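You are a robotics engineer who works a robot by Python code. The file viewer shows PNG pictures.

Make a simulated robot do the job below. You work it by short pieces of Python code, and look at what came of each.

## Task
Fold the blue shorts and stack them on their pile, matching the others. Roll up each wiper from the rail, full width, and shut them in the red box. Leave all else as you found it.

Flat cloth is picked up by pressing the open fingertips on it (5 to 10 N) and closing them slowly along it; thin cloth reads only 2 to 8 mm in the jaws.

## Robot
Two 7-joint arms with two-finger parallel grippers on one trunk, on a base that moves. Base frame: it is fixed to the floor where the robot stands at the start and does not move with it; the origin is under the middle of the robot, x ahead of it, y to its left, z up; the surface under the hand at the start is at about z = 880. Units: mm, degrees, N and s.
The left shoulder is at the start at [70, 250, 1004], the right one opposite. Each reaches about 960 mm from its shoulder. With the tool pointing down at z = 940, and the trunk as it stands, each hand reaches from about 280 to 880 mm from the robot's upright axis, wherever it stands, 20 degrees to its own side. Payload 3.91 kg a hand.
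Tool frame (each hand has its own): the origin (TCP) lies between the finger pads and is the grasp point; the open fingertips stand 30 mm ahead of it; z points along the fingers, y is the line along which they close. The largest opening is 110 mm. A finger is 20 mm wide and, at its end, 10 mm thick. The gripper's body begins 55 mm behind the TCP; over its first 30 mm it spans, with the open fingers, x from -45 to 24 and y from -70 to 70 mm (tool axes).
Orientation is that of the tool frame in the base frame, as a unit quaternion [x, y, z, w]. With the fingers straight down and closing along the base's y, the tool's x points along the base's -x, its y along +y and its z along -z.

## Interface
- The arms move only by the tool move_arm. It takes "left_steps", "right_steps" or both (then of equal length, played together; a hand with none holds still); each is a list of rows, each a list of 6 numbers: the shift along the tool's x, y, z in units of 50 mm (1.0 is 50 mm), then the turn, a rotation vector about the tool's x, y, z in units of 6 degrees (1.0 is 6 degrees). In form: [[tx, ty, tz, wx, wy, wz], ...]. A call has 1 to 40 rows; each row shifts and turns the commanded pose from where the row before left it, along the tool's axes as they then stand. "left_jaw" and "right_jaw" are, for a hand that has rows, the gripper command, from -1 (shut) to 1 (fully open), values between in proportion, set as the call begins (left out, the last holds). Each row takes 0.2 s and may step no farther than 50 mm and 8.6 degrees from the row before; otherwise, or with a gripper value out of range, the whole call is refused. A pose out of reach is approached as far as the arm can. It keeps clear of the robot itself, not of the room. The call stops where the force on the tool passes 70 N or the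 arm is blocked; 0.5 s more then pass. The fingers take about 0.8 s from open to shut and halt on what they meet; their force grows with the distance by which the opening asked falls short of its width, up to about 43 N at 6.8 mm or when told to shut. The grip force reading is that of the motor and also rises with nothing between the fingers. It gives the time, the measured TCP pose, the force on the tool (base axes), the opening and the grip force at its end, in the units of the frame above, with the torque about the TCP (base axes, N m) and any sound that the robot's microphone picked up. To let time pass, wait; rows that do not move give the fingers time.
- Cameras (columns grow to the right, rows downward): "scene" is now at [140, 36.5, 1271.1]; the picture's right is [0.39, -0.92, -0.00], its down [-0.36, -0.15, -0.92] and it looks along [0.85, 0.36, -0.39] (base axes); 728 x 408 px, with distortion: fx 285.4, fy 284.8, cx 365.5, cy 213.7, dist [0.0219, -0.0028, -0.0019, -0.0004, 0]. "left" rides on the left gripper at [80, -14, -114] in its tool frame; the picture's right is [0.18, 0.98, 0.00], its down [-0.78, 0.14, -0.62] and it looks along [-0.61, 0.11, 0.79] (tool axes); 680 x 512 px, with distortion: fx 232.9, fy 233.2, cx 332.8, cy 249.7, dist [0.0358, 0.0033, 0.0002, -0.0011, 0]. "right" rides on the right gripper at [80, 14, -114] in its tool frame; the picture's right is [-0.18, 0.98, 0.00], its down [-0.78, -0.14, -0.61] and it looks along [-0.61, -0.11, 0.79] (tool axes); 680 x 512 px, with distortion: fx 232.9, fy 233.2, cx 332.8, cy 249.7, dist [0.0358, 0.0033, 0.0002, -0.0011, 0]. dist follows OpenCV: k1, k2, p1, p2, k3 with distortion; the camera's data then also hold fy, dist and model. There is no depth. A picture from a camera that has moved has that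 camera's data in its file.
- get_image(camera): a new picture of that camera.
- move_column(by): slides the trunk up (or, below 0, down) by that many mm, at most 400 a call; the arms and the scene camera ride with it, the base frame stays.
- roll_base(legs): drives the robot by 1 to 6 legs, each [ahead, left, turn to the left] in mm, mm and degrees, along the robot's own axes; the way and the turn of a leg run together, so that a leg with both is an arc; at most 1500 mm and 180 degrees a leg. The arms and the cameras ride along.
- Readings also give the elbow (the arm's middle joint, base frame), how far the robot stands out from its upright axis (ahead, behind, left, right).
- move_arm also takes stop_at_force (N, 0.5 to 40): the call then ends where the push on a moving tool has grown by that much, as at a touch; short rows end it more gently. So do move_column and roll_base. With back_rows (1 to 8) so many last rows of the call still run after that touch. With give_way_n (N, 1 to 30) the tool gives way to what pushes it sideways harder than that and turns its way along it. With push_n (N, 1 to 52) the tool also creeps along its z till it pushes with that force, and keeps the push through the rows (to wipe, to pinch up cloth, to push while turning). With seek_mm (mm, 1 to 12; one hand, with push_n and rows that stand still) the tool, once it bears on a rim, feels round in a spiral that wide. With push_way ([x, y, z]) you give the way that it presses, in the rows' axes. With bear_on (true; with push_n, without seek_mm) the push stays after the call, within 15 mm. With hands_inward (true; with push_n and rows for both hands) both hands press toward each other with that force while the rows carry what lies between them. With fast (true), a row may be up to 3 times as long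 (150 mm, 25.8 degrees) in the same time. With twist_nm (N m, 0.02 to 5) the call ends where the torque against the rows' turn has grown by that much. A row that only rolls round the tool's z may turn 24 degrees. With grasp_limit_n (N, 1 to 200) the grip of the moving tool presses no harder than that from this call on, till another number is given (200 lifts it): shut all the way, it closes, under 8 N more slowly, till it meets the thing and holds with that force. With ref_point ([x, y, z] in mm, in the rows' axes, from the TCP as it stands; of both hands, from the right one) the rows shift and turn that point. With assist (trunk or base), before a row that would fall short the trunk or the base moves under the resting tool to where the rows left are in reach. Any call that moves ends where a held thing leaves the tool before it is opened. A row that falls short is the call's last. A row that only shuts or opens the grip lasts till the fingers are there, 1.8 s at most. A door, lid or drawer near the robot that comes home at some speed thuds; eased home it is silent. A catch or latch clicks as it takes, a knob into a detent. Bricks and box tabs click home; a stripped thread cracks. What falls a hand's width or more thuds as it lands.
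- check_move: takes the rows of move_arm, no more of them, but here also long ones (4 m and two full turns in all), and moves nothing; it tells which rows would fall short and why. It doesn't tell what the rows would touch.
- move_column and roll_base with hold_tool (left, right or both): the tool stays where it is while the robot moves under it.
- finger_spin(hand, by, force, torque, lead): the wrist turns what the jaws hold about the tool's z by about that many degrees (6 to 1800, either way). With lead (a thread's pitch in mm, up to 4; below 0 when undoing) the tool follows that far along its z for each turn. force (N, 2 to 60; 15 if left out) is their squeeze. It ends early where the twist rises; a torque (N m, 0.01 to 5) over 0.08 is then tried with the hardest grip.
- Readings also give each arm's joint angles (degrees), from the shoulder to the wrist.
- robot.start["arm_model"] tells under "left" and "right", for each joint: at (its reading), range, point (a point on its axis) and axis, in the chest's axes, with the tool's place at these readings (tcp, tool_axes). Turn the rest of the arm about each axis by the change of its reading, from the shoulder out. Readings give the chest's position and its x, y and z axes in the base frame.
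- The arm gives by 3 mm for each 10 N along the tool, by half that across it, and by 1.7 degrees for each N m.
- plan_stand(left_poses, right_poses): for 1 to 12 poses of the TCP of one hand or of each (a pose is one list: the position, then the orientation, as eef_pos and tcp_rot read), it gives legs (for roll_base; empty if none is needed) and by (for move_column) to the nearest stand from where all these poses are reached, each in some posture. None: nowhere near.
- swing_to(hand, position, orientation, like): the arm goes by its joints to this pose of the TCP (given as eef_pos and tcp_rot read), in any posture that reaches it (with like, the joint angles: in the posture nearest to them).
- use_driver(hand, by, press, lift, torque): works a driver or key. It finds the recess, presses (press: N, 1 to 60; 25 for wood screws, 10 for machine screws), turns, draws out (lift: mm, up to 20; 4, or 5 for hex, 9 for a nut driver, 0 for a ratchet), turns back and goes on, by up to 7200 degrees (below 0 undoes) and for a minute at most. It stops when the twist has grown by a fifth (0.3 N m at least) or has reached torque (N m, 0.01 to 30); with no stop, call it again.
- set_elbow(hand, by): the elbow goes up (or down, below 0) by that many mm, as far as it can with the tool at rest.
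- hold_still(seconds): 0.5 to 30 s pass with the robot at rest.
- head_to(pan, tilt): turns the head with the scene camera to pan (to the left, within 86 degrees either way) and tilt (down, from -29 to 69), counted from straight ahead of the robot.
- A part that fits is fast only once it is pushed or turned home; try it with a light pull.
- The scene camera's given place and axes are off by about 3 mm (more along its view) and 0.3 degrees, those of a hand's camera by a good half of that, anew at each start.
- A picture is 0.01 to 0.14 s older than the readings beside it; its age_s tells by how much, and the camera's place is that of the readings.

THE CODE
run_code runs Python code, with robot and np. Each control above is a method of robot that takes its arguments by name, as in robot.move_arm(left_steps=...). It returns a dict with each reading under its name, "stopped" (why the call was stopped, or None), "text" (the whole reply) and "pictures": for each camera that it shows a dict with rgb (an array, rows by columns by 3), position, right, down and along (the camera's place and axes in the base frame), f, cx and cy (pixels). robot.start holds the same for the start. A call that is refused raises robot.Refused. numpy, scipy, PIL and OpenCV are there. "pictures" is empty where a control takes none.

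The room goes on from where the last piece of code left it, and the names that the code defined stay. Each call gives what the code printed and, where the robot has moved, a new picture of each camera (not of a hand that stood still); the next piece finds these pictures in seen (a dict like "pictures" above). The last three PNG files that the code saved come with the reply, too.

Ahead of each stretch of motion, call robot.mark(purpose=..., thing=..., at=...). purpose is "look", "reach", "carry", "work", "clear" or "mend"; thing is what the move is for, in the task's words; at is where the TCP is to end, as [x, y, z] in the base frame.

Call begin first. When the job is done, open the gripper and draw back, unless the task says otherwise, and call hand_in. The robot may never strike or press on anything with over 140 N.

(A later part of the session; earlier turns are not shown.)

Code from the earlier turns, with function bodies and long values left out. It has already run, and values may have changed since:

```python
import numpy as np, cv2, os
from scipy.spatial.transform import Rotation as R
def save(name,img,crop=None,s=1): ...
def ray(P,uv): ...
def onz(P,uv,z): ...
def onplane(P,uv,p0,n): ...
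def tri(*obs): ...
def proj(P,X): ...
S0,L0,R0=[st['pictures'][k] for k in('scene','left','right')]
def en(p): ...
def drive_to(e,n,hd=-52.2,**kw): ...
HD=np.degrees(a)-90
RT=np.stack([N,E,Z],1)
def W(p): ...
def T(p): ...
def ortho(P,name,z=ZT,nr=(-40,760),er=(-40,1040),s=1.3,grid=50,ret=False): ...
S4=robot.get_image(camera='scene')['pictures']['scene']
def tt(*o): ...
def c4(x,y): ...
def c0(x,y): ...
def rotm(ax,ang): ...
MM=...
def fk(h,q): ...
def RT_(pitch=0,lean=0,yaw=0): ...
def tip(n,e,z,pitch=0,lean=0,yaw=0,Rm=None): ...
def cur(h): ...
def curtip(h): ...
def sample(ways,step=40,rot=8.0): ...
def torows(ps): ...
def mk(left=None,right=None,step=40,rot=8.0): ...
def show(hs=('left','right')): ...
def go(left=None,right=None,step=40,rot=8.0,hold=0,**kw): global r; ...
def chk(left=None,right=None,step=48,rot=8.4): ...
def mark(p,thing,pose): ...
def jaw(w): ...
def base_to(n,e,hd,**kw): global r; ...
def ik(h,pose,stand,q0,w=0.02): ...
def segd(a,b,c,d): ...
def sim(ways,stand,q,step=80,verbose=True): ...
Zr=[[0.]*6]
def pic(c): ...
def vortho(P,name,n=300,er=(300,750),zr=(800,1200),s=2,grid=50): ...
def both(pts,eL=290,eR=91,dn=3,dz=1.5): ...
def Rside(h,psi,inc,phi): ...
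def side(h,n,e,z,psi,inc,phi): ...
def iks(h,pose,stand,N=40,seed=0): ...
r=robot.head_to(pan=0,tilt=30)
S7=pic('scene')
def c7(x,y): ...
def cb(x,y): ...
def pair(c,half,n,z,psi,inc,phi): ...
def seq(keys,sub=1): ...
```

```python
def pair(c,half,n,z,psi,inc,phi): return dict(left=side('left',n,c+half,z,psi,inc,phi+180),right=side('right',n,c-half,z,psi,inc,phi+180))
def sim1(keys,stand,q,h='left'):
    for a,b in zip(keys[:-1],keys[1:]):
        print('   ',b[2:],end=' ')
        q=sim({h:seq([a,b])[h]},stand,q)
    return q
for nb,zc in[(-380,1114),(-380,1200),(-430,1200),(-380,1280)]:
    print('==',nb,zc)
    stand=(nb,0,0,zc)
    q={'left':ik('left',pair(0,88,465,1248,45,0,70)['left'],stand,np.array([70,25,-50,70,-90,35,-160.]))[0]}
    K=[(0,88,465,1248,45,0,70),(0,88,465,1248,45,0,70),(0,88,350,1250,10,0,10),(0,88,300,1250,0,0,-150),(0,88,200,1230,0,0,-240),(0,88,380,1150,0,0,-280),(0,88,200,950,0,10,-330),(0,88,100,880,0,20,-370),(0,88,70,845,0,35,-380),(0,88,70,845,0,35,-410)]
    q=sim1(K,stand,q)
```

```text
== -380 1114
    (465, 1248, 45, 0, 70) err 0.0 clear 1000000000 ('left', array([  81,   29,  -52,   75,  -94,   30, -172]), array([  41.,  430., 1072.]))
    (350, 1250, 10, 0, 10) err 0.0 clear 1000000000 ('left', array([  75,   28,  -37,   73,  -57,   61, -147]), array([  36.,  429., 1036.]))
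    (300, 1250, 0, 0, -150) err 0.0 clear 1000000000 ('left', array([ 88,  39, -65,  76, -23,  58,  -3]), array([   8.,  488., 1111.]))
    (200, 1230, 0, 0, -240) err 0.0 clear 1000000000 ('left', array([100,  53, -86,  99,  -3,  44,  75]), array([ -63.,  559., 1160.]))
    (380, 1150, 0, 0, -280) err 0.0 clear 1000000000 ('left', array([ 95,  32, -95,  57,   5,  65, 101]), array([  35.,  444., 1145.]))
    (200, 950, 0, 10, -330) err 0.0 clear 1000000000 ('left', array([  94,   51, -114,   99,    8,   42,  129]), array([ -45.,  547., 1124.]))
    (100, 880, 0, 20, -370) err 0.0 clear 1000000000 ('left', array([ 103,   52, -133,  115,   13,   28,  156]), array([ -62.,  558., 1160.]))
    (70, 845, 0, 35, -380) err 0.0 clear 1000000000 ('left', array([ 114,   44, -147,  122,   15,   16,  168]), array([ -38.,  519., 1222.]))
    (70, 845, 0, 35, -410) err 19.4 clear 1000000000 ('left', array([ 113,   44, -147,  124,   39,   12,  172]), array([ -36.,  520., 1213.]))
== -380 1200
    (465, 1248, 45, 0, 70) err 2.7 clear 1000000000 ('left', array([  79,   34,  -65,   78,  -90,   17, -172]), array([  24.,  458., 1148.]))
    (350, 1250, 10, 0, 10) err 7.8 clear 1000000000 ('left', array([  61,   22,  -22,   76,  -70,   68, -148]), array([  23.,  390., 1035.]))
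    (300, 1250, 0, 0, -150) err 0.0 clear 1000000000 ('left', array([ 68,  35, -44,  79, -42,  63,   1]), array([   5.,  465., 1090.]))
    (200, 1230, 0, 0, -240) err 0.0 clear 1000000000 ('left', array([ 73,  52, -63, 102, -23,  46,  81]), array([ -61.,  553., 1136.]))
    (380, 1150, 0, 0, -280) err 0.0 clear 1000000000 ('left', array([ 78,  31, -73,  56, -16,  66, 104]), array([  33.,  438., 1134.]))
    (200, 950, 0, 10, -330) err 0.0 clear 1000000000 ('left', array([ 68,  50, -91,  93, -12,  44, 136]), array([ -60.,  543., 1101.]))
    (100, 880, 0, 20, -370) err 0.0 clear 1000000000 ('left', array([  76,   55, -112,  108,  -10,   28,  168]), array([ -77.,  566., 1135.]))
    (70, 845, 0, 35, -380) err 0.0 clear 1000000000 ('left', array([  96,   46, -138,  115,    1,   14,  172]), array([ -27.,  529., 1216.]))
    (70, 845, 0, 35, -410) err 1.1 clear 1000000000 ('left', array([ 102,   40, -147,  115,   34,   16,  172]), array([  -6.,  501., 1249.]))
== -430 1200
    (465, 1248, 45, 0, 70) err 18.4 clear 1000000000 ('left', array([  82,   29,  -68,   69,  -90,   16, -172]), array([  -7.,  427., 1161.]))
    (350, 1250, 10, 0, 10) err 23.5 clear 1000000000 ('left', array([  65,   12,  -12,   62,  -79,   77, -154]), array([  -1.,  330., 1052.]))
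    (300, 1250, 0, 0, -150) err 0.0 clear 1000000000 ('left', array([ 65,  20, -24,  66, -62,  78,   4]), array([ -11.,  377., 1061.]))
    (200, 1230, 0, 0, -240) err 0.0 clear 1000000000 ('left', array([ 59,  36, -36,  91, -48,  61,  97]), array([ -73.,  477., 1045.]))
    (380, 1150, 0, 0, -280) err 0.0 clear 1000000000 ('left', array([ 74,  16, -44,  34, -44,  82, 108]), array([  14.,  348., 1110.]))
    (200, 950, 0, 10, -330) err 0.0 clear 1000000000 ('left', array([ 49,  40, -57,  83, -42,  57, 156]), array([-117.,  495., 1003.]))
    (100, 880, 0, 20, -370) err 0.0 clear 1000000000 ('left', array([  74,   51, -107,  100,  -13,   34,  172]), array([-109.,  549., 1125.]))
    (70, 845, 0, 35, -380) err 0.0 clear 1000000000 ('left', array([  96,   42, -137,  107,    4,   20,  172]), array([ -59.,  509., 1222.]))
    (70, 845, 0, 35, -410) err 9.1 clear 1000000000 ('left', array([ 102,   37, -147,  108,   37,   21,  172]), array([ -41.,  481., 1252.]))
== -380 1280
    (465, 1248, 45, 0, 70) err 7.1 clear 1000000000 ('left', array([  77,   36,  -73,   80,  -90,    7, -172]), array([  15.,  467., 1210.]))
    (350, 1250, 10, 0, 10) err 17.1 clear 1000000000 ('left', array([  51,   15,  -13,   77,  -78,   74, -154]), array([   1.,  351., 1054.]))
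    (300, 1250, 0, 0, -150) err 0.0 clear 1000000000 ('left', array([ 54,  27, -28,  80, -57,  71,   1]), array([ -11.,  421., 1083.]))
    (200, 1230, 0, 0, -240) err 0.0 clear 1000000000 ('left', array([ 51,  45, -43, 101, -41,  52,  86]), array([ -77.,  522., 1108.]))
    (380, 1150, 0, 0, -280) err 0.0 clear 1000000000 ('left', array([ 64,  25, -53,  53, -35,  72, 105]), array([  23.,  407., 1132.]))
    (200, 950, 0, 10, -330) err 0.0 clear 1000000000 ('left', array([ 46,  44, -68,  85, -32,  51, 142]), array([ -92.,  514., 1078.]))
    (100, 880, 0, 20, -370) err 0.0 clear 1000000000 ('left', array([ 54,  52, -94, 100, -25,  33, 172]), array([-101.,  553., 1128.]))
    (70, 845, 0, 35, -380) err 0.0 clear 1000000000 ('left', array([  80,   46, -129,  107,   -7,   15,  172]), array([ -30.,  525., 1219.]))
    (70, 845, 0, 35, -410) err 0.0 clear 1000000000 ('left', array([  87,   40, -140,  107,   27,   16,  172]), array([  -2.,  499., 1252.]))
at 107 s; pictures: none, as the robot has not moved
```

```python
def stand_now():
    x,y,hd=r['robot x, y, heading'];p=T(r['chest position']);return (p[0],p[1],hd-HD,p[2])
def fkT(h,q,stand):
    t,Rr,pts=fk(h,q);Rc=R.from_euler('z',stand[2],degrees=True).as_matrix();c=np.array([stand[0],stand[1],stand[3]])
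    return Rc@t+c,Rc@Rr,pts@Rc.T+c
corn={'left':np.array([460,318,1241.]),'right':np.array([456,81,1234.])}
SG={'left':1,'right':-1}
def gp(h,dn,de,psi=45,phi=66,dz=11): c=corn[h];return side(h,c[0]+dn,c[1]+SG[h]*de,c[2]+dz,psi,0,phi+180)
stW=(-380,199,0,1114.9);s0=stand_now();print(s0)
qT={}
for h in MM:
    qT[h],er,pts=ik(h,gp(h,-45,14),stW,np.array([72,27,-40,80,-94,38,-160.]),w=0.05);print(h,qT[h],er,pts[3])
    q0=np.array(r[h+'_joint angles'])
    for f in np.linspace(0,1,9):
        p,Rm,pts=fkT(h,q0+(qT[h]-q0)*f,s0);print('  ',(p+30*Rm[:,2]).round(),'wr',pts[5].round(),'el',pts[3].round())
```

```text
(np.float64(-492.65427182229485), np.float64(162.208163959908), np.float64(0.004029447318025348), np.float64(1114.9))
left [  73.1   33.8  -40.4   86.1 -100.9   37.8 -163.8] 0.009993215125128085 [  15.9  660.4 1032.7]
   [-40. 290. 871.] wr [-194.  290. 1028.] el [-100.  642. 1093.]
   [ 41. 206. 950.] wr [-144.  273. 1047.] el [ -98.  639. 1086.]
   [  95.  154. 1058.] wr [ -94.  265. 1075.] el [ -96.  636. 1079.]
   [ 118.  132. 1163.] wr [ -46.  268. 1108.] el [ -95.  633. 1071.]
   [ 126.  129. 1241.] wr [   1.  282. 1144.] el [ -95.  631. 1064.]
   [ 140.  139. 1284.] wr [  44.  308. 1180.] el [ -95.  628. 1057.]
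   [ 175.  164. 1296.] wr [  84.  346. 1211.] el [ -95.  627. 1049.]
   [ 234.  213. 1283.] wr [ 118.  394. 1236.] el [ -96.  625. 1041.]
   [ 302.  295. 1252.] wr [ 147.  451. 1252.] el [ -97.  624. 1033.]
right [  72.2   34.2  -40.5   87.4 -101.7   37.4 -162.9] 0.013597190081626236 [  13.3 -265.5 1027.5]
   [-41.  91. 872.] wr [-194.   92. 1029.] el [ -52. -209. 1193.]
   [-16. 141. 887.] wr [-155.  118. 1055.] el [ -52. -219. 1170.]
   [ 14. 183. 917.] wr [-112.  131. 1089.] el [ -53. -230. 1148.]
   [ 51. 213. 960.] wr [ -66.  129. 1126.] el [ -56. -241. 1126.]
   [  95.  226. 1013.] wr [ -18.  110. 1163.] el [ -61. -253. 1105.]
   [ 144.  217. 1074.] wr [  30.   74. 1197.] el [ -68. -265. 1084.]
   [ 198.  182. 1137.] wr [  75.   21. 1223.] el [ -77. -277. 1064.]
   [ 251.  120. 1196.] wr [ 113.  -46. 1240.] el [ -87. -290. 1045.]
   [ 298.   30. 1245.] wr [ 143. -125. 1245.] el [ -99. -302. 1027.]
at 107 s; pictures: none, as the robot has not moved
```

```python
def jpath(h,qs_,stand,n=4):
    out=[]
    for a,b in zip(qs_[:-1],qs_[1:]):
        for f in np.linspace(0,1,n+1)[1:]: out.append(fkT(h,np.array(a)+(np.array(b)-np.array(a))*f,stand)[:2])
    return out
tR=fkT('right',qT['right'],s0)[:2];tL=fkT('left',qT['left'],s0)[:2]
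pr=jpath('right',[r['right_joint angles'],qT['right']],s0,6)
a0,a1=curtip('right'),tR[0]+30*tR[1][:,2]
Rr_=[tip(*(a0+(a1-a0)*np.array([f**1.5,f,f**0.8])),Rm=p[1]) for f,p in zip(np.linspace(0,1,7)[1:],pr)]
l0=curtip('left');Rl0=R.from_matrix(cur('left')[1]);Rl1=R.from_matrix(RT_(25,60,-80))
Ll_=[tip(*(l0+(np.array([170,330,1150])-l0)*np.array([f**1.5,f,f**0.8])),Rm=(Rl0*R.from_rotvec((Rl0.inv()*Rl1).as_rotvec()*f)).as_matrix()) for f in np.linspace(0,1,7)[1:]]
q=sim({'left':[cur('left')]+Ll_,'right':[cur('right')]+Rr_},s0,{h:np.array(r[h+'_joint angles']) for h in MM})
chk(left=Ll_,right=Rr_)
for f in np.linspace(0,1,9):
    p,Rm,pts=fkT('left',q['left']+(qT['left']-q['left'])*f,s0);print('  ',(p+30*Rm[:,2]).round(),'wr',pts[5].round(),'el',pts[3].round())
print(len(mk(Ll_,Rr_)['left_steps']))
```

```text
err 9.0 clear 49 ('left', array([ 96,  52, -75, 118,  53, -64, -21]), array([-166.,  715., 1148.])) ('right', array([  98,   45,  -83,   87,  -77,   13, -163]), array([-133., -357., 1159.]))
left hand would fall short: row 1, 2, 3 (row 1: joint 4 at its end (1 is at the shoulder); short by 18.0 mm and 1.0 degrees; another posture of the arm reaches the last pose; with assist the robot looks for a place from which the rows are in reach)
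   [ 170.  330. 1150.] wr [ -16.  392. 1250.] el [-166.  715. 1148.]
   [ 209.  316. 1239.] wr [   4.  392. 1259.] el [-154.  704. 1137.]
   [ 218.  305. 1318.] wr [  24.  395. 1267.] el [-142.  694. 1125.]
   [ 209.  293. 1373.] wr [  44.  399. 1273.] el [-132.  683. 1112.]
   [ 195.  278. 1398.] wr [  64.  405. 1276.] el [-122.  671. 1098.]
   [ 194.  263. 1392.] wr [  85.  414. 1276.] el [-114.  660. 1082.]
   [ 212.  254. 1361.] wr [ 105.  425. 1272.] el [-107.  648. 1067.]
   [ 251.  263. 1312.] wr [ 126.  437. 1264.] el [-101.  636. 1050.]
   [ 302.  295. 1252.] wr [ 147.  451. 1252.] el [ -97.  624. 1033.]
17
at 107 s; pictures: scene
```

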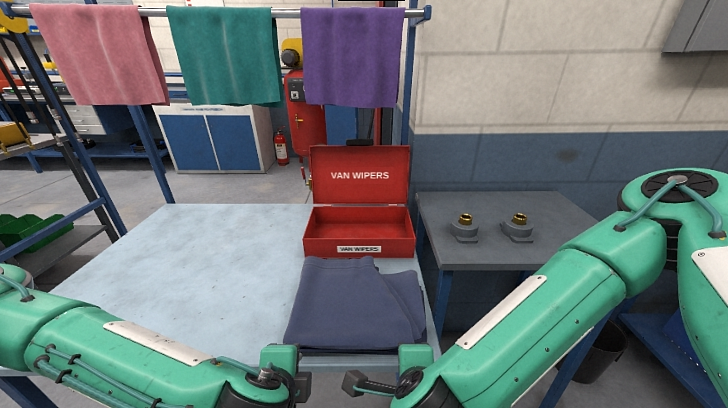

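```python
Ll_=[tip(*(l0+(np.array([190,330,1160])-l0)*np.array([f**0.8,f,f**0.9])),Rm=(Rl0*R.from_rotvec((Rl0.inv()*Rl1).as_rotvec()*f)).as_matrix()) for f in np.linspace(0,1,7)[1:]]
chk(left=Ll_,right=Rr_)
mark("reach","purple wiper",gp('right',-45,14))
go(left=Ll_,right=Rr_,left_jaw=jaw(40),right_jaw=jaw(40))
show()
def swing(h,pose,like):
    global r
    r=robot.swing_to(hand=h,position=[float(v) for v in W(pose[0])],orientation=[float(v) for v in R.from_matrix(RT@pose[1]).as_quat()],like=[float(v) for v in like]);return r
swing('left',tL,qT['left'])
show()
```

```text
every row is in reach
left tip [ 190.   329.6 1160.6] z [ 85. -28. -45.] y [49.  9. 86.] F [-0.3 -0.3 -1.1] w 40.5 g 0.1 elb [-173.  712. 1193.] q [107  51 -87 115  57 -58 -19]
right tip [ 299.1   30.4 1244.2] z [71. 70. -0.] y [-64.  65.  40.] F [-0.   0.1  0.1] w 39.7 g 0.0 elb [-137. -360. 1168.] q [ 100   46  -85   88  -78   12 -162]
base [-496.5  158.5 1115.1] 0.0 t 112.0
  > left joints allow a turn about the tool's z of: [180.0, -270.0]
  > right joints allow a turn about the tool's z of: [360.0, -10.0]
left tip [ 302.8  294.8 1252.1] z [ 71. -71.  -0.] y [ 64.  65. -41.] F [-1.   1.  -0.9] w 40.5 g 0.1 elb [-165.  654. 1296.] q [ 127   40 -126   87 -109  -12 -110]
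right tip [ 299.2   29.9 1244.1] z [71. 70. -0.] y [-64.  65.  40.] F [0.1 0.  0.2] w 39.7 g 0.1 elb [-137. -360. 1168.] q [ 100   46  -85   88  -78   12 -162]
base [-496.5  158.5 1114.2] 0.0 t 116.7
at 117 s; pictures: scene, right, left
```

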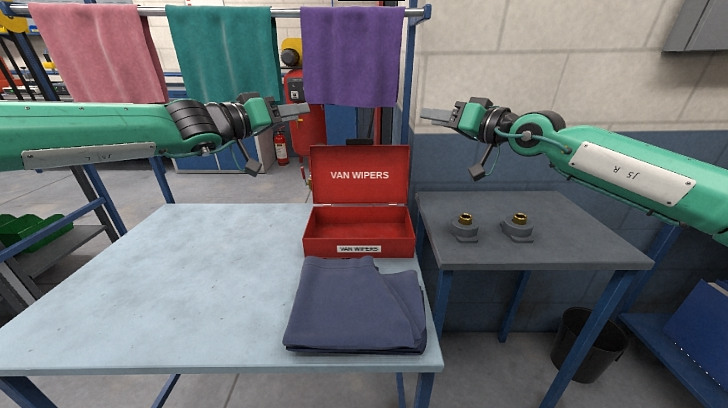

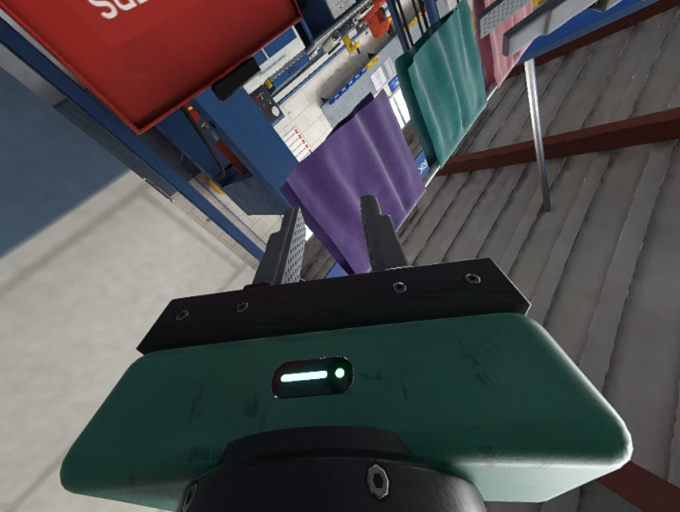

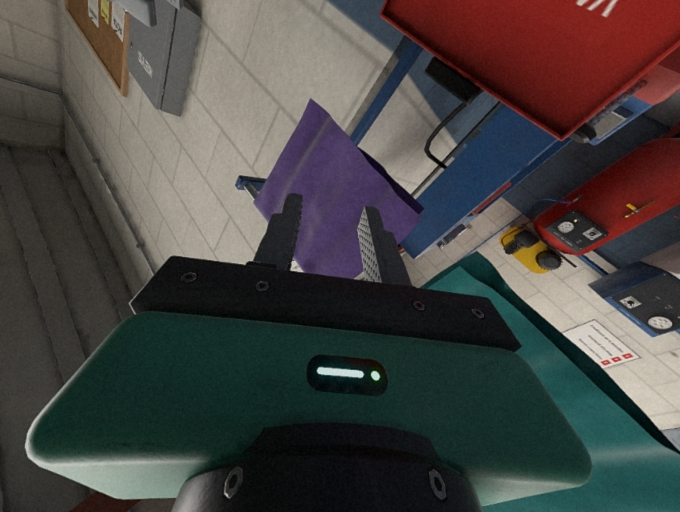

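```python
r=robot.set_elbow(hand='left',by=-230)
show()
```

```text
left tip [ 302.3  295.  1251.7] z [ 71. -71.  -0.] y [ 64.  65. -41.] F [-0.6  1.1 -0.9] w 40.5 g 0.1 elb [-155.  673. 1250.] q [ 118   44 -111   87 -157   -5  -69]
right tip [ 299.1   30.2 1244. ] z [71. 70. -0.] y [-64.  65.  40.] F [0.2 0.2 0.1] w 39.7 g 0.1 elb [-137. -360. 1168.] q [ 100   46  -85   88  -78   12 -162]
base [-496.5  158.5 1114.6] 0.0 t 118.1
  > left hand out of reach, approached as far as the arm can: row 1
at 118 s; pictures: scene
```

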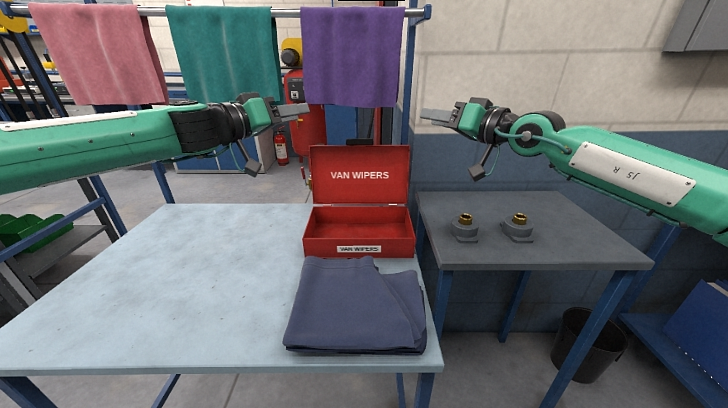

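```python
p=curtip('left')
go(left=[side('left',p[0],p[1],p[2],53,0,246)],rot=4)
show(['left'])
if r['left_joint angles'][5]>2:
    r=robot.set_elbow(hand='left',by=-170)
    show(['left'])
```

```text
left tip [ 302.1  294.5 1251.1] z [ 80. -60.  -0.] y [ 55.  73. -40.] F [-0.7  0.9 -0.6] w 40.5 g 0.0 elb [-152.  678. 1233.] q [ 114   44 -104   92 -148    9  -81]
base [-496.5  158.5 1115.6] 0.0 t 119.0
  > left joints allow a turn about the tool's z of: [110.0, -360.0]
left tip [ 302.2  294.9 1251.2] z [ 80. -60.   0.] y [ 55.  73. -40.] F [-0.8  0.9 -0.8] w 40.5 g 0.0 elb [-108.  649. 1064.] q [  79   39  -51   92 -119   32 -140]
base [-496.5  158.5 1114.6] 0.0 t 120.9
at 121 s; pictures: scene, left
```

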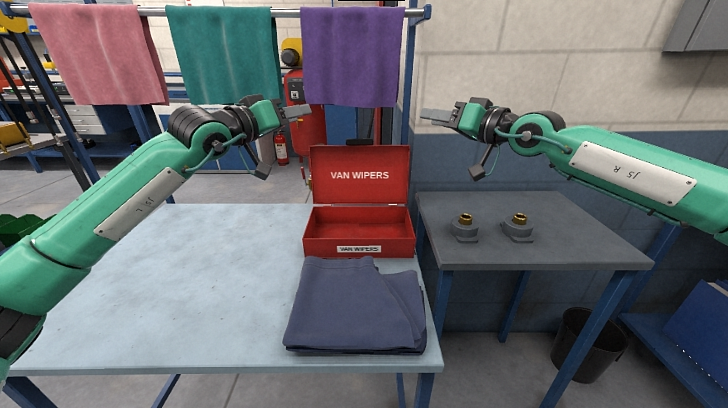

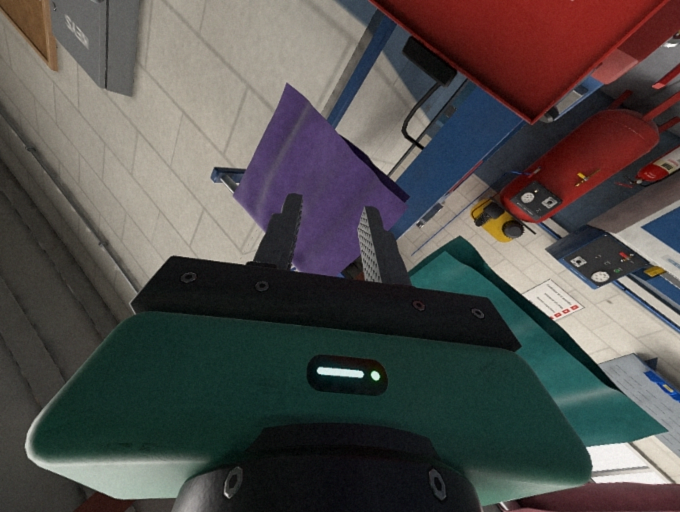

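```python
L8,R8=seen['left'],pic('right')
r=robot.set_elbow(hand='right',by=-110)
mark("reach","purple wiper",gp('left',-39,11))
base_to(-385,195,0)
go(left=[gp('left',-36,9)],right=[gp('right',-36,9)],step=20)
show()
L9,R9=pic('left'),pic('right')
save('a.png',L9['rgb'],(230,100,470,300),5);save('b.png',R9['rgb'],(200,100,440,300),5)
```

```text
leg [111.5  36.5  -0. ]
left tip [ 424.3  327.1 1252. ] z [ 71. -71.   0.] y [ 65.  65. -40.] F [-0.7  1.1 -0.7] w 40.5 g 0.1 elb [   7.  683. 1078.] q [  82   38  -54   85  -94   29 -162]
right tip [ 419.7   72.1 1245. ] z [71. 71.  0.] y [-65.  65.  40.] F [0.1 0.2 0. ] w 39.7 g 0.0 elb [   8. -279. 1058.] q [  78   37  -50   86  -97   32 -162]
base [-385.9  197.  1113.5] -0.1 t 125.3
  > left joints allow a turn about the tool's z of: [0.0, -340.0]
  > right joints allow a turn about the tool's z of: [360.0, -10.0]
at 125 s; pictures: scene, right, left, a.png, b.png
```

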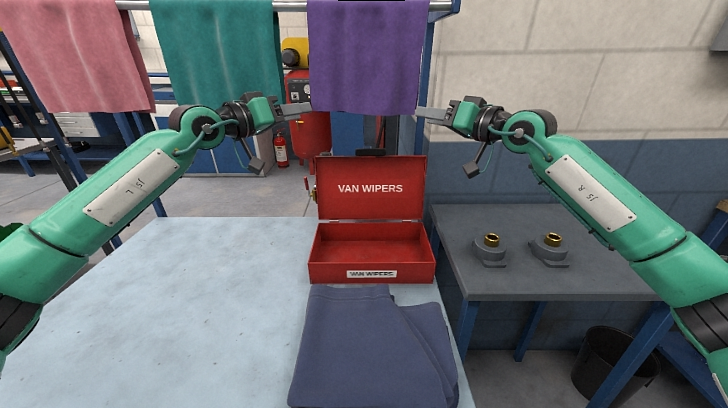

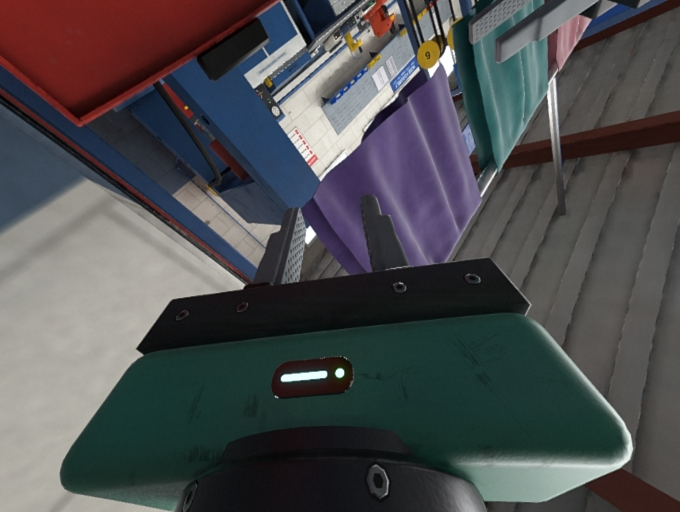

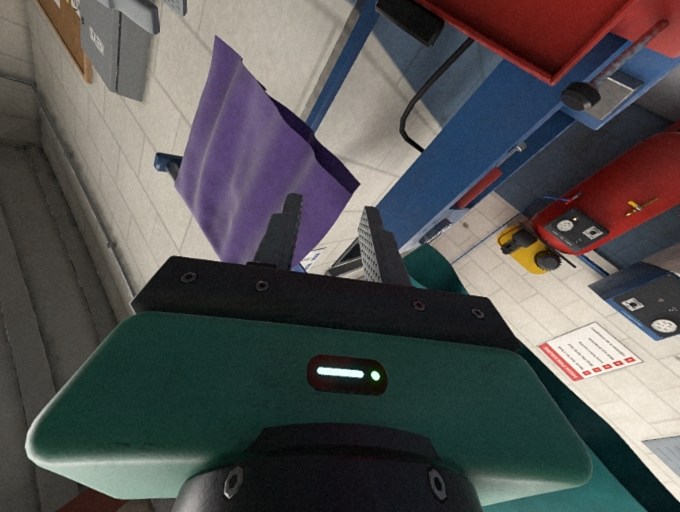

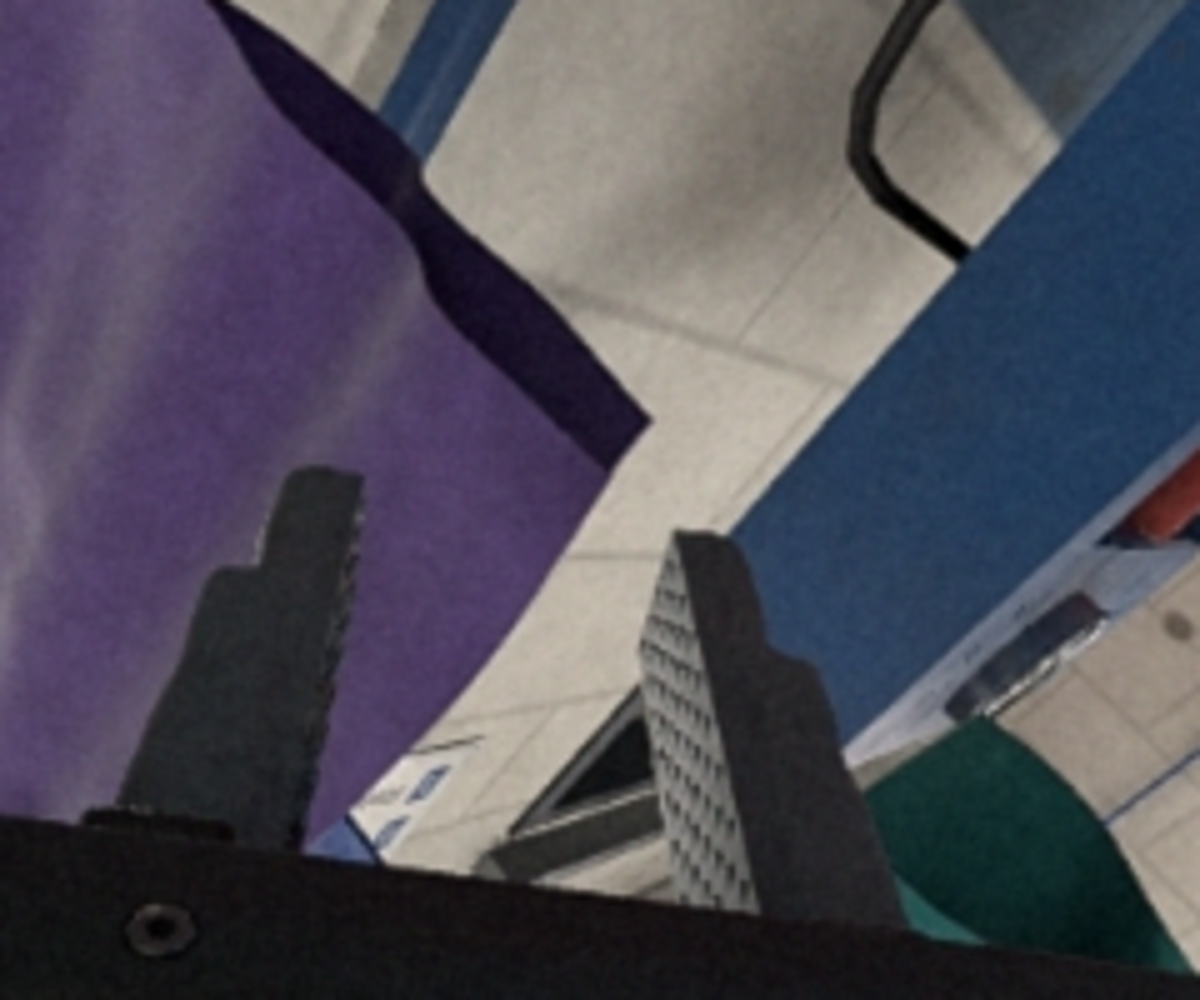

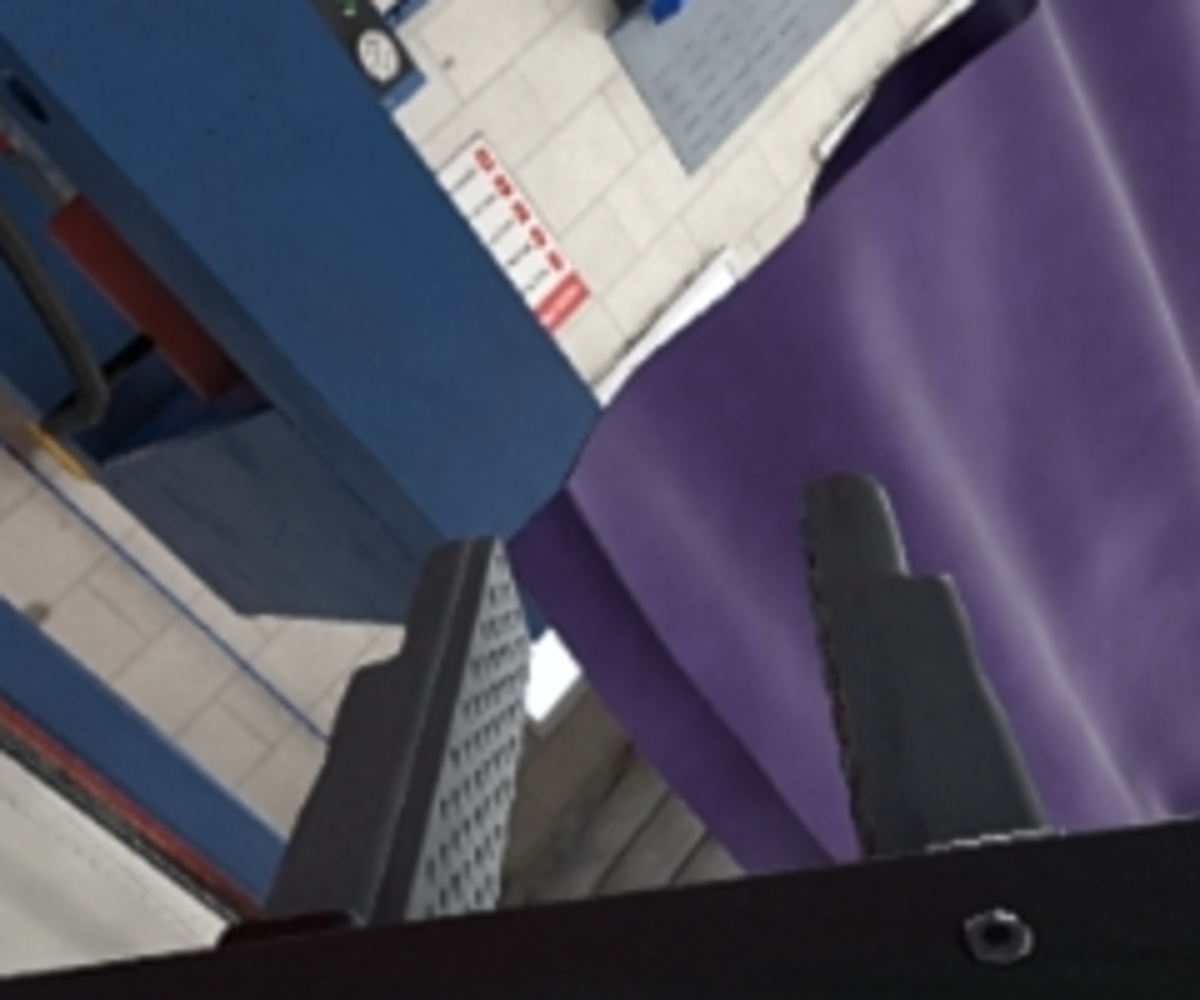

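```python
save('a.png',L8['rgb'],(350,160,430,230),12);save('b.png',R8['rgb'],(260,150,340,220),12)
def tool2T(h,p): P,Rm=cur(h);return P+Rm@np.array(p,float)
for h,P in(('left',L9),('right',R9)):
    w=r[h+'_grip_width']/2
    print(h,[proj(P,W(tool2T(h,[x,y,30])))[0].round(1).tolist() for x,y in[(10,w),(-10,w),(10,-w),(-10,-w)]])
```

```text
left [[364.6, 206.4], [357.5, 230.7], [305.3, 196.4], [302.4, 222.1]]
right [[359.7, 197.0], [362.7, 222.5], [301.9, 206.6], [309.0, 230.8]]
at 125 s; pictures: a.png, b.png
```

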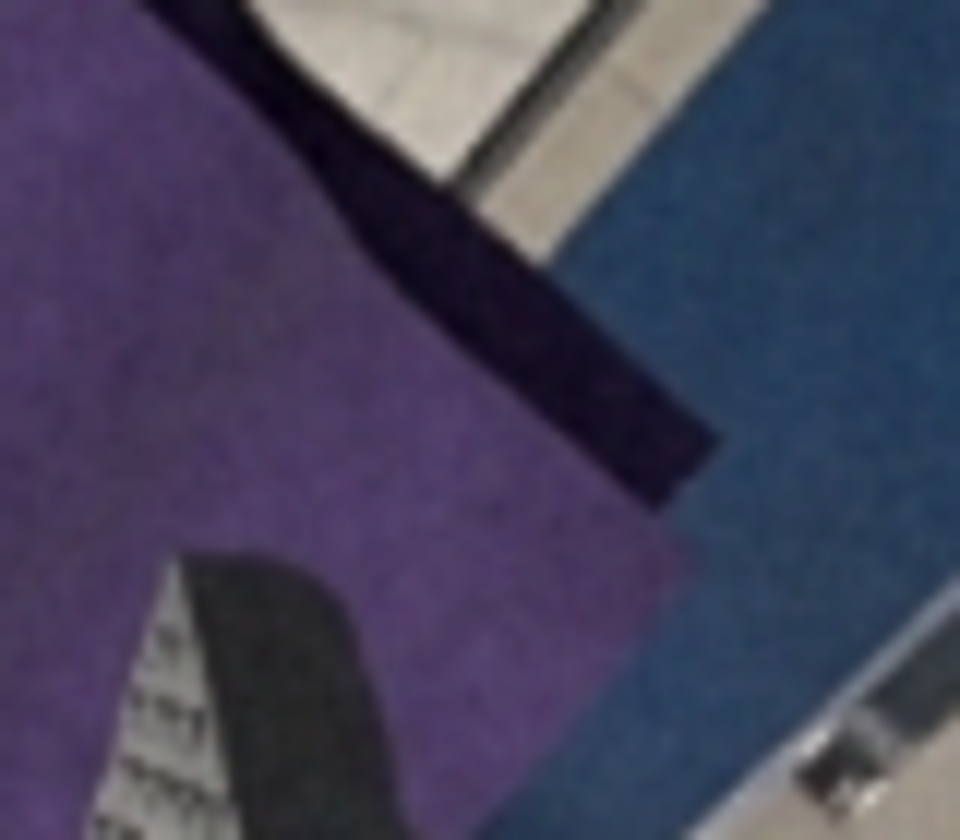

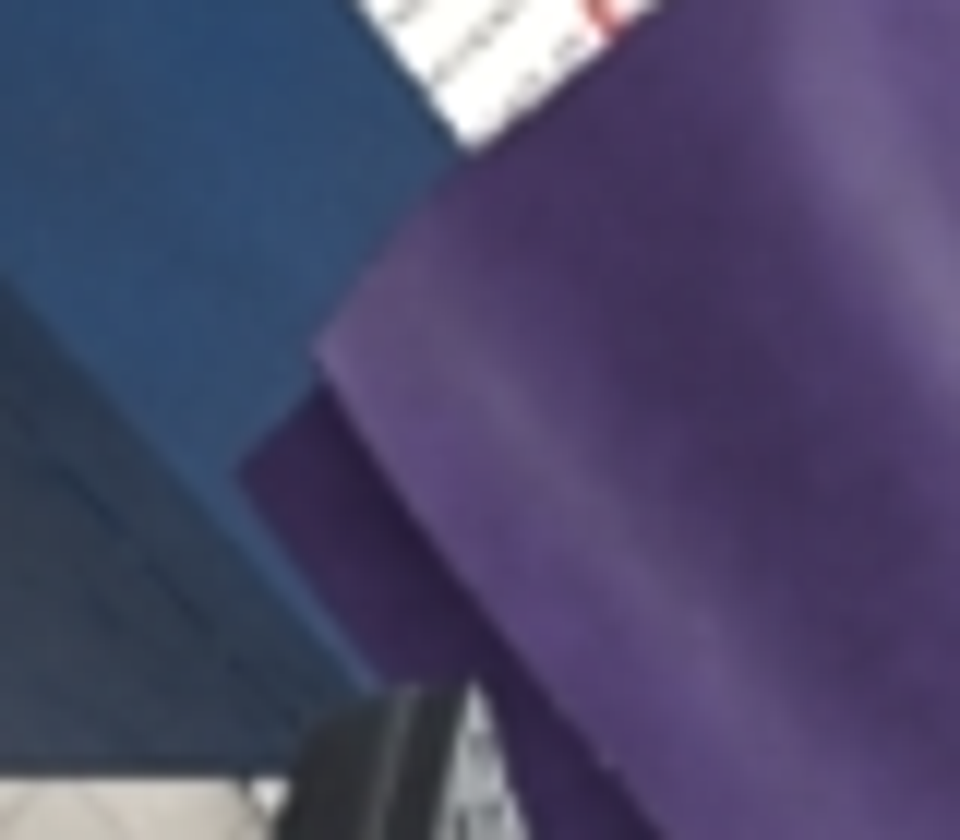

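```python
def cc(x0,y0,s): return lambda x,y:(x0+x/s-.5,y0+y/s-.5)
a8=cc(350,160,12);b8=cc(260,150,12);a9=cc(230,100,5);b9=cc(200,100,5)
def t1(*o):
    x,e=tri(*o);return T(x).round(1),e
print('L front',t1((L8,a8(705,562)),(L9,a9(610,470))),'L rear',t1((L8,a8(720,437)),(L9,a9(653,420))))
print('R front',t1((R8,b8(313,348)),(R9,b9(568,485))),'R rear',t1((R8,b8(236,472)),(R9,b9(507,547))))
print('R front x',t1((R9,b9(568,485)),(L9,(216,35))),'L front x',t1((L9,a9(610,470)),(R9,(442,64))))
print('tips seen',a9(678,531),a9(640,650),a9(362,474),b9(802,482),b9(497,537),b9(530,655))
```

```text
L front (array([ 461.2,  310. , 1244.8]), [0.0, 0.0]) L rear (array([ 483.5,  299.2, 1239.6]), [0.7, 0.7])
R front (array([ 449.3,   84.4, 1235.7]), [1.0, 1.0]) R rear (array([ 474.4,   78.9, 1244.2]), [0.3, 0.3])
R front x (array([ 448. ,   82.7, 1235.6]), [0.1, 0.1]) L front x (array([ 454.7,  312.8, 1245.1]), [2.4, 2.4])
tips seen (365.1, 205.7) (357.5, 229.5) (301.9, 194.3) (359.9, 195.9) (298.9, 206.9) (305.5, 230.5)
at 125 s; pictures: none, as the robot has not moved
```

```python
corn={'left':np.array([459,311,1245.]),'right':np.array([449,84,1235.5])}
ins=[(-8,-3),(-4,-20),(7,-28)]
a={h:[gp(h,dn,de,dz=12) for dn,de in ins] for h in MM}
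chk(**a)
mark("reach","purple wiper",a['left'][-1])
go(**a,step=10)
show()
save('a.png',pic('left')['rgb'],(230,100,470,300),4);save('b.png',pic('right')['rgb'],(200,100,440,300),4)
```

```text
every row is in reach
left tip [ 465.9  282.7 1256.2] z [ 71. -71.   0.] y [ 65.  65. -40.] F [-0.8  1.1 -0.7] w 40.5 g 0.0 elb [  39.  632. 1088.] q [  84   30  -56   75  -94   29 -166]
right tip [ 456.2  111.8 1247.6] z [71. 71. -0.] y [-65.  65.  40.] F [0.1 0.3 0.1] w 39.7 g 0.1 elb [  36. -235. 1068.] q [  81   29  -51   77  -98   31 -165]
base [-385.8  197.  1113.6] -0.1 t 127.3
  > left joints allow a turn about the tool's z of: [0.0, -360.0]
  > right joints allow a turn about the tool's z of: [360.0, 0.0]
at 128 s; pictures: scene, right, left, a.png, b.png
```

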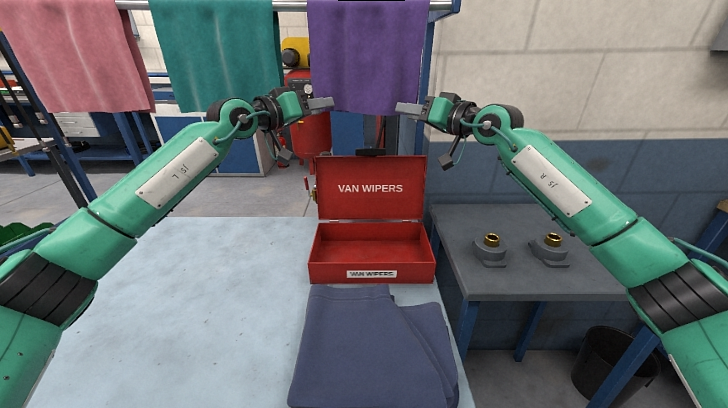

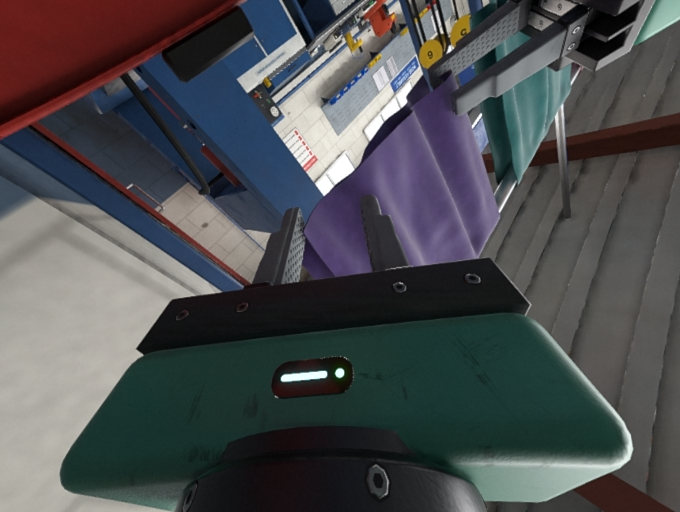

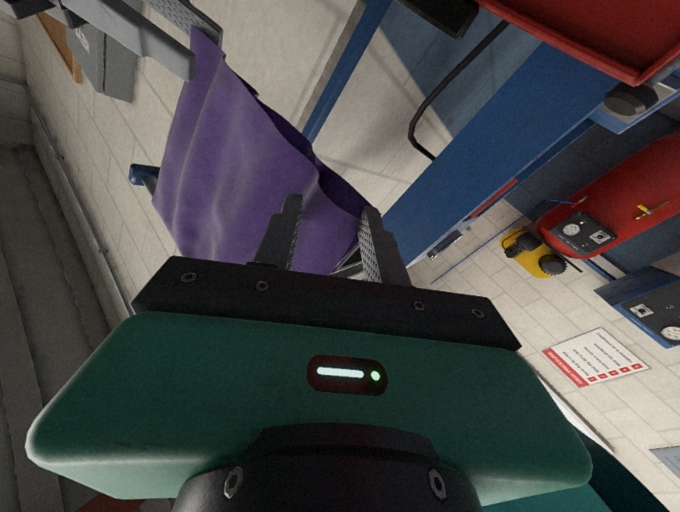

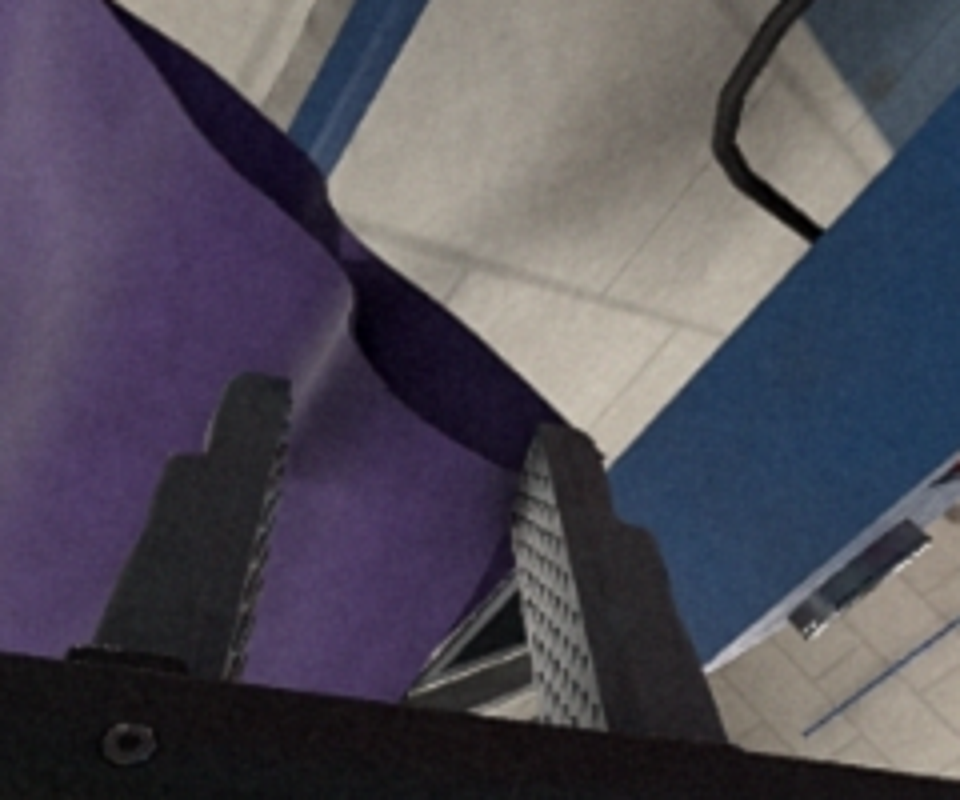

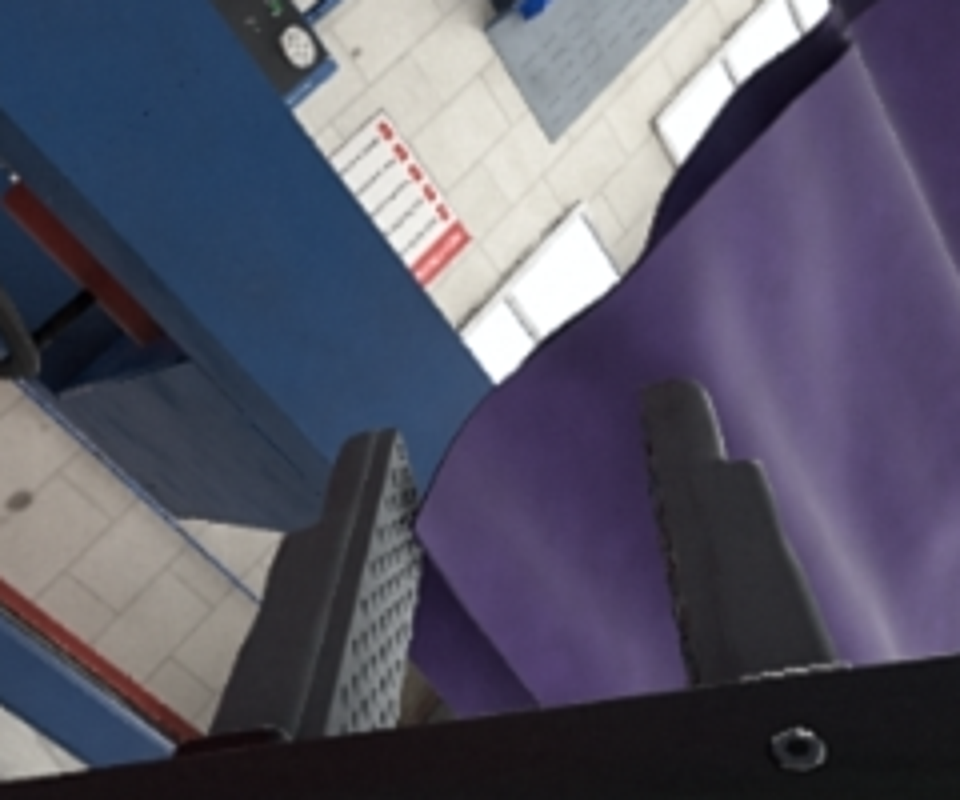

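```python
L10,R10=seen['left'],seen['right']
def bright(img,g=0.6): return (255*(img/255.)**g).astype(np.uint8)
save('a.png',bright(R10['rgb']),(380,10,530,150),7);save('b.png',bright(L10['rgb']),(130,0,260,120),7)
save('c.png',bright(seen['scene']['rgb']),(280,70,450,140),9)
```

```text
at 128 s; pictures: a.png, b.png, c.png
```

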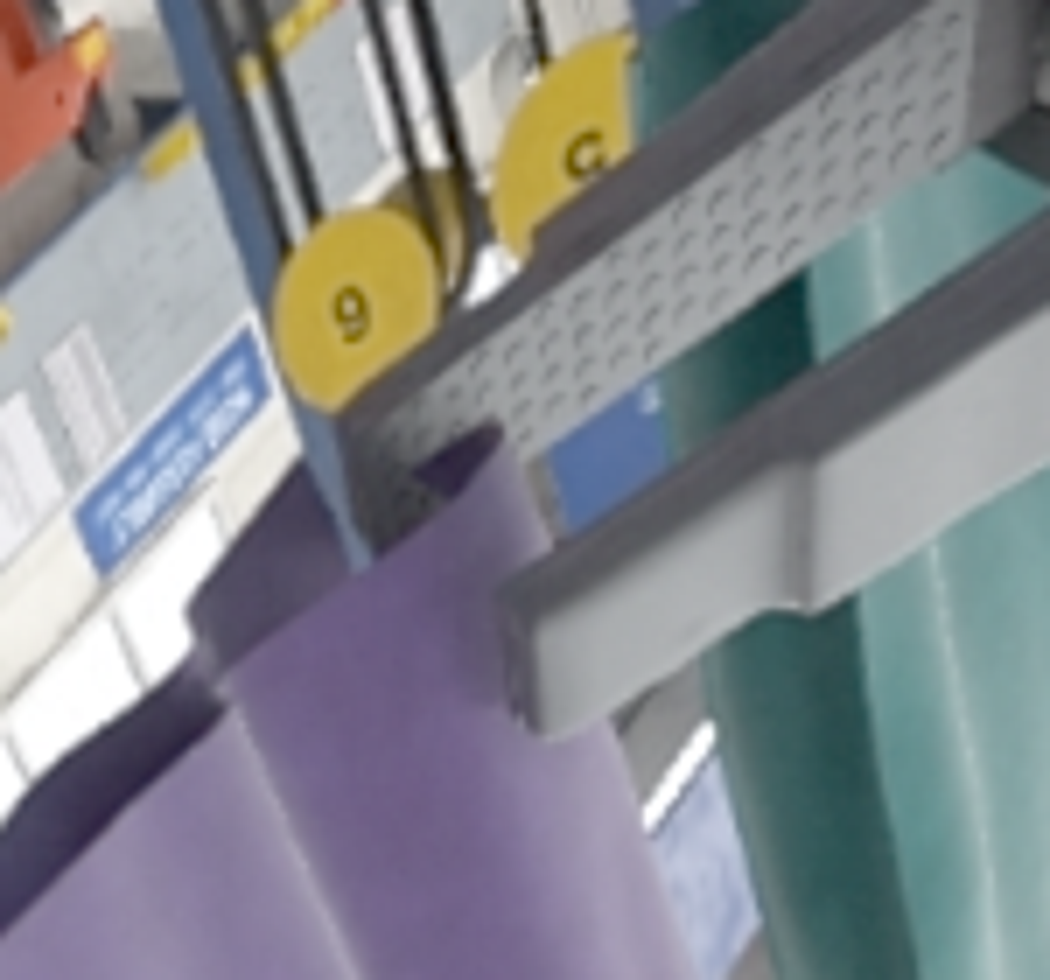

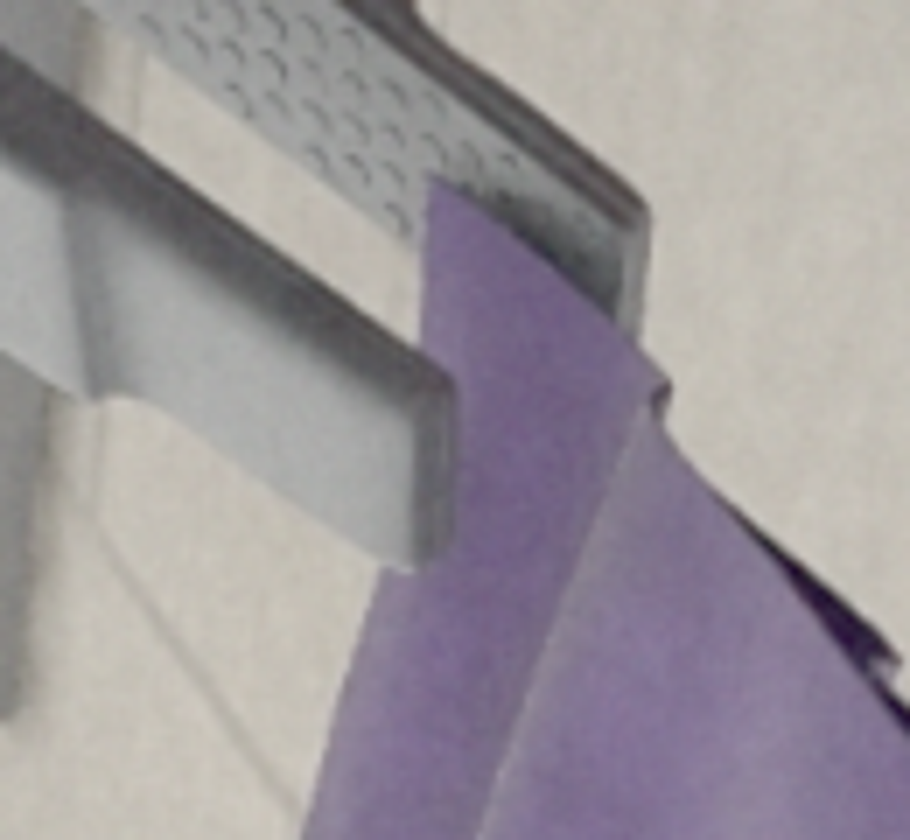

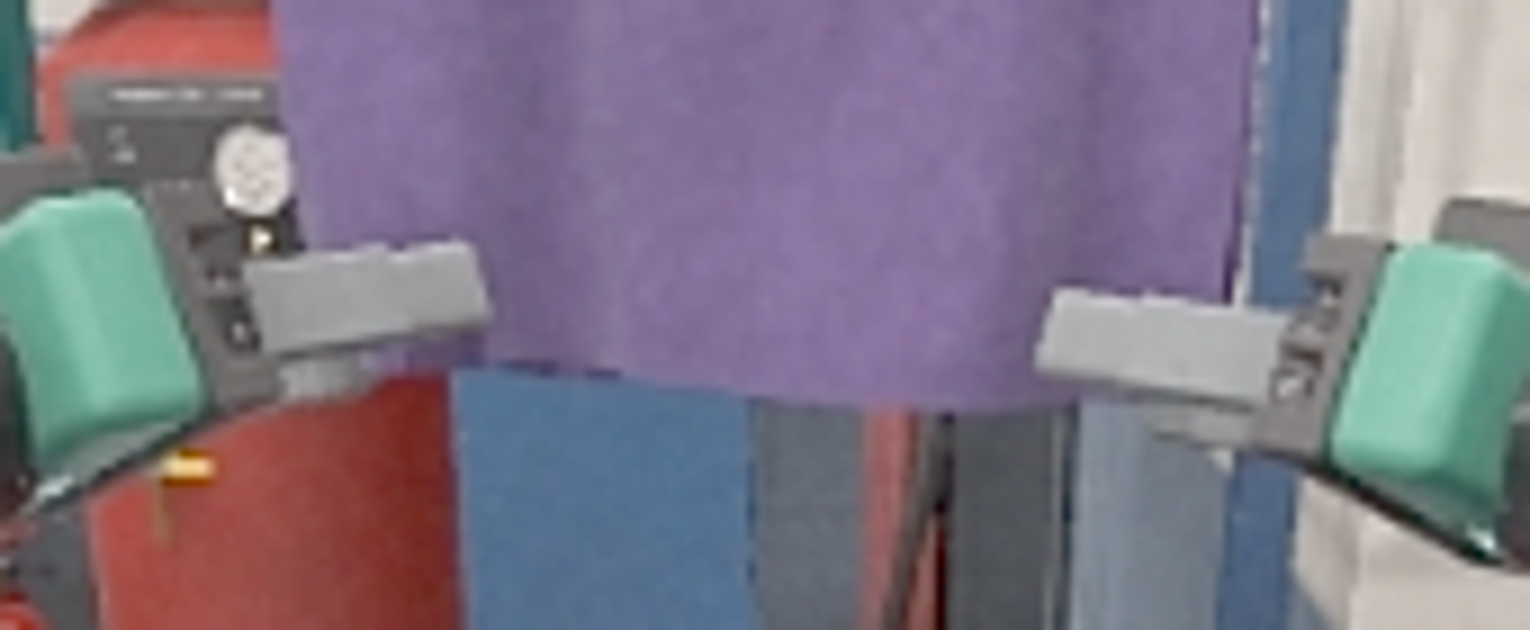

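```python
r=robot.move_arm(left_steps=Zr*3,left_jaw=jaw(62))
show(['left'])
save('a.png',bright(pic('right')['rgb']),(380,10,530,150),6);save('b.png',bright(pic('left')['rgb']),(230,100,470,300),4)
```

```text
left tip [ 466.   283.  1256.9] z [ 71. -71.  -0.] y [ 65.  65. -41.] F [-0.7  1.3 -0.7] w 62.4 g 0.1 elb [  39.  632. 1089.] q [  84   30  -56   75  -94   29 -166]
base [-385.8  197.  1113.5] -0.1 t 128.8
  > left_mean force: [0.5, 1.3, -0.69]
  > right_mean force: [0.17, 0.06, 0.15]
  > left joints allow a turn about the tool's z of: [0.0, -360.0]
at 129 s; pictures: scene, left, a.png, b.png
```

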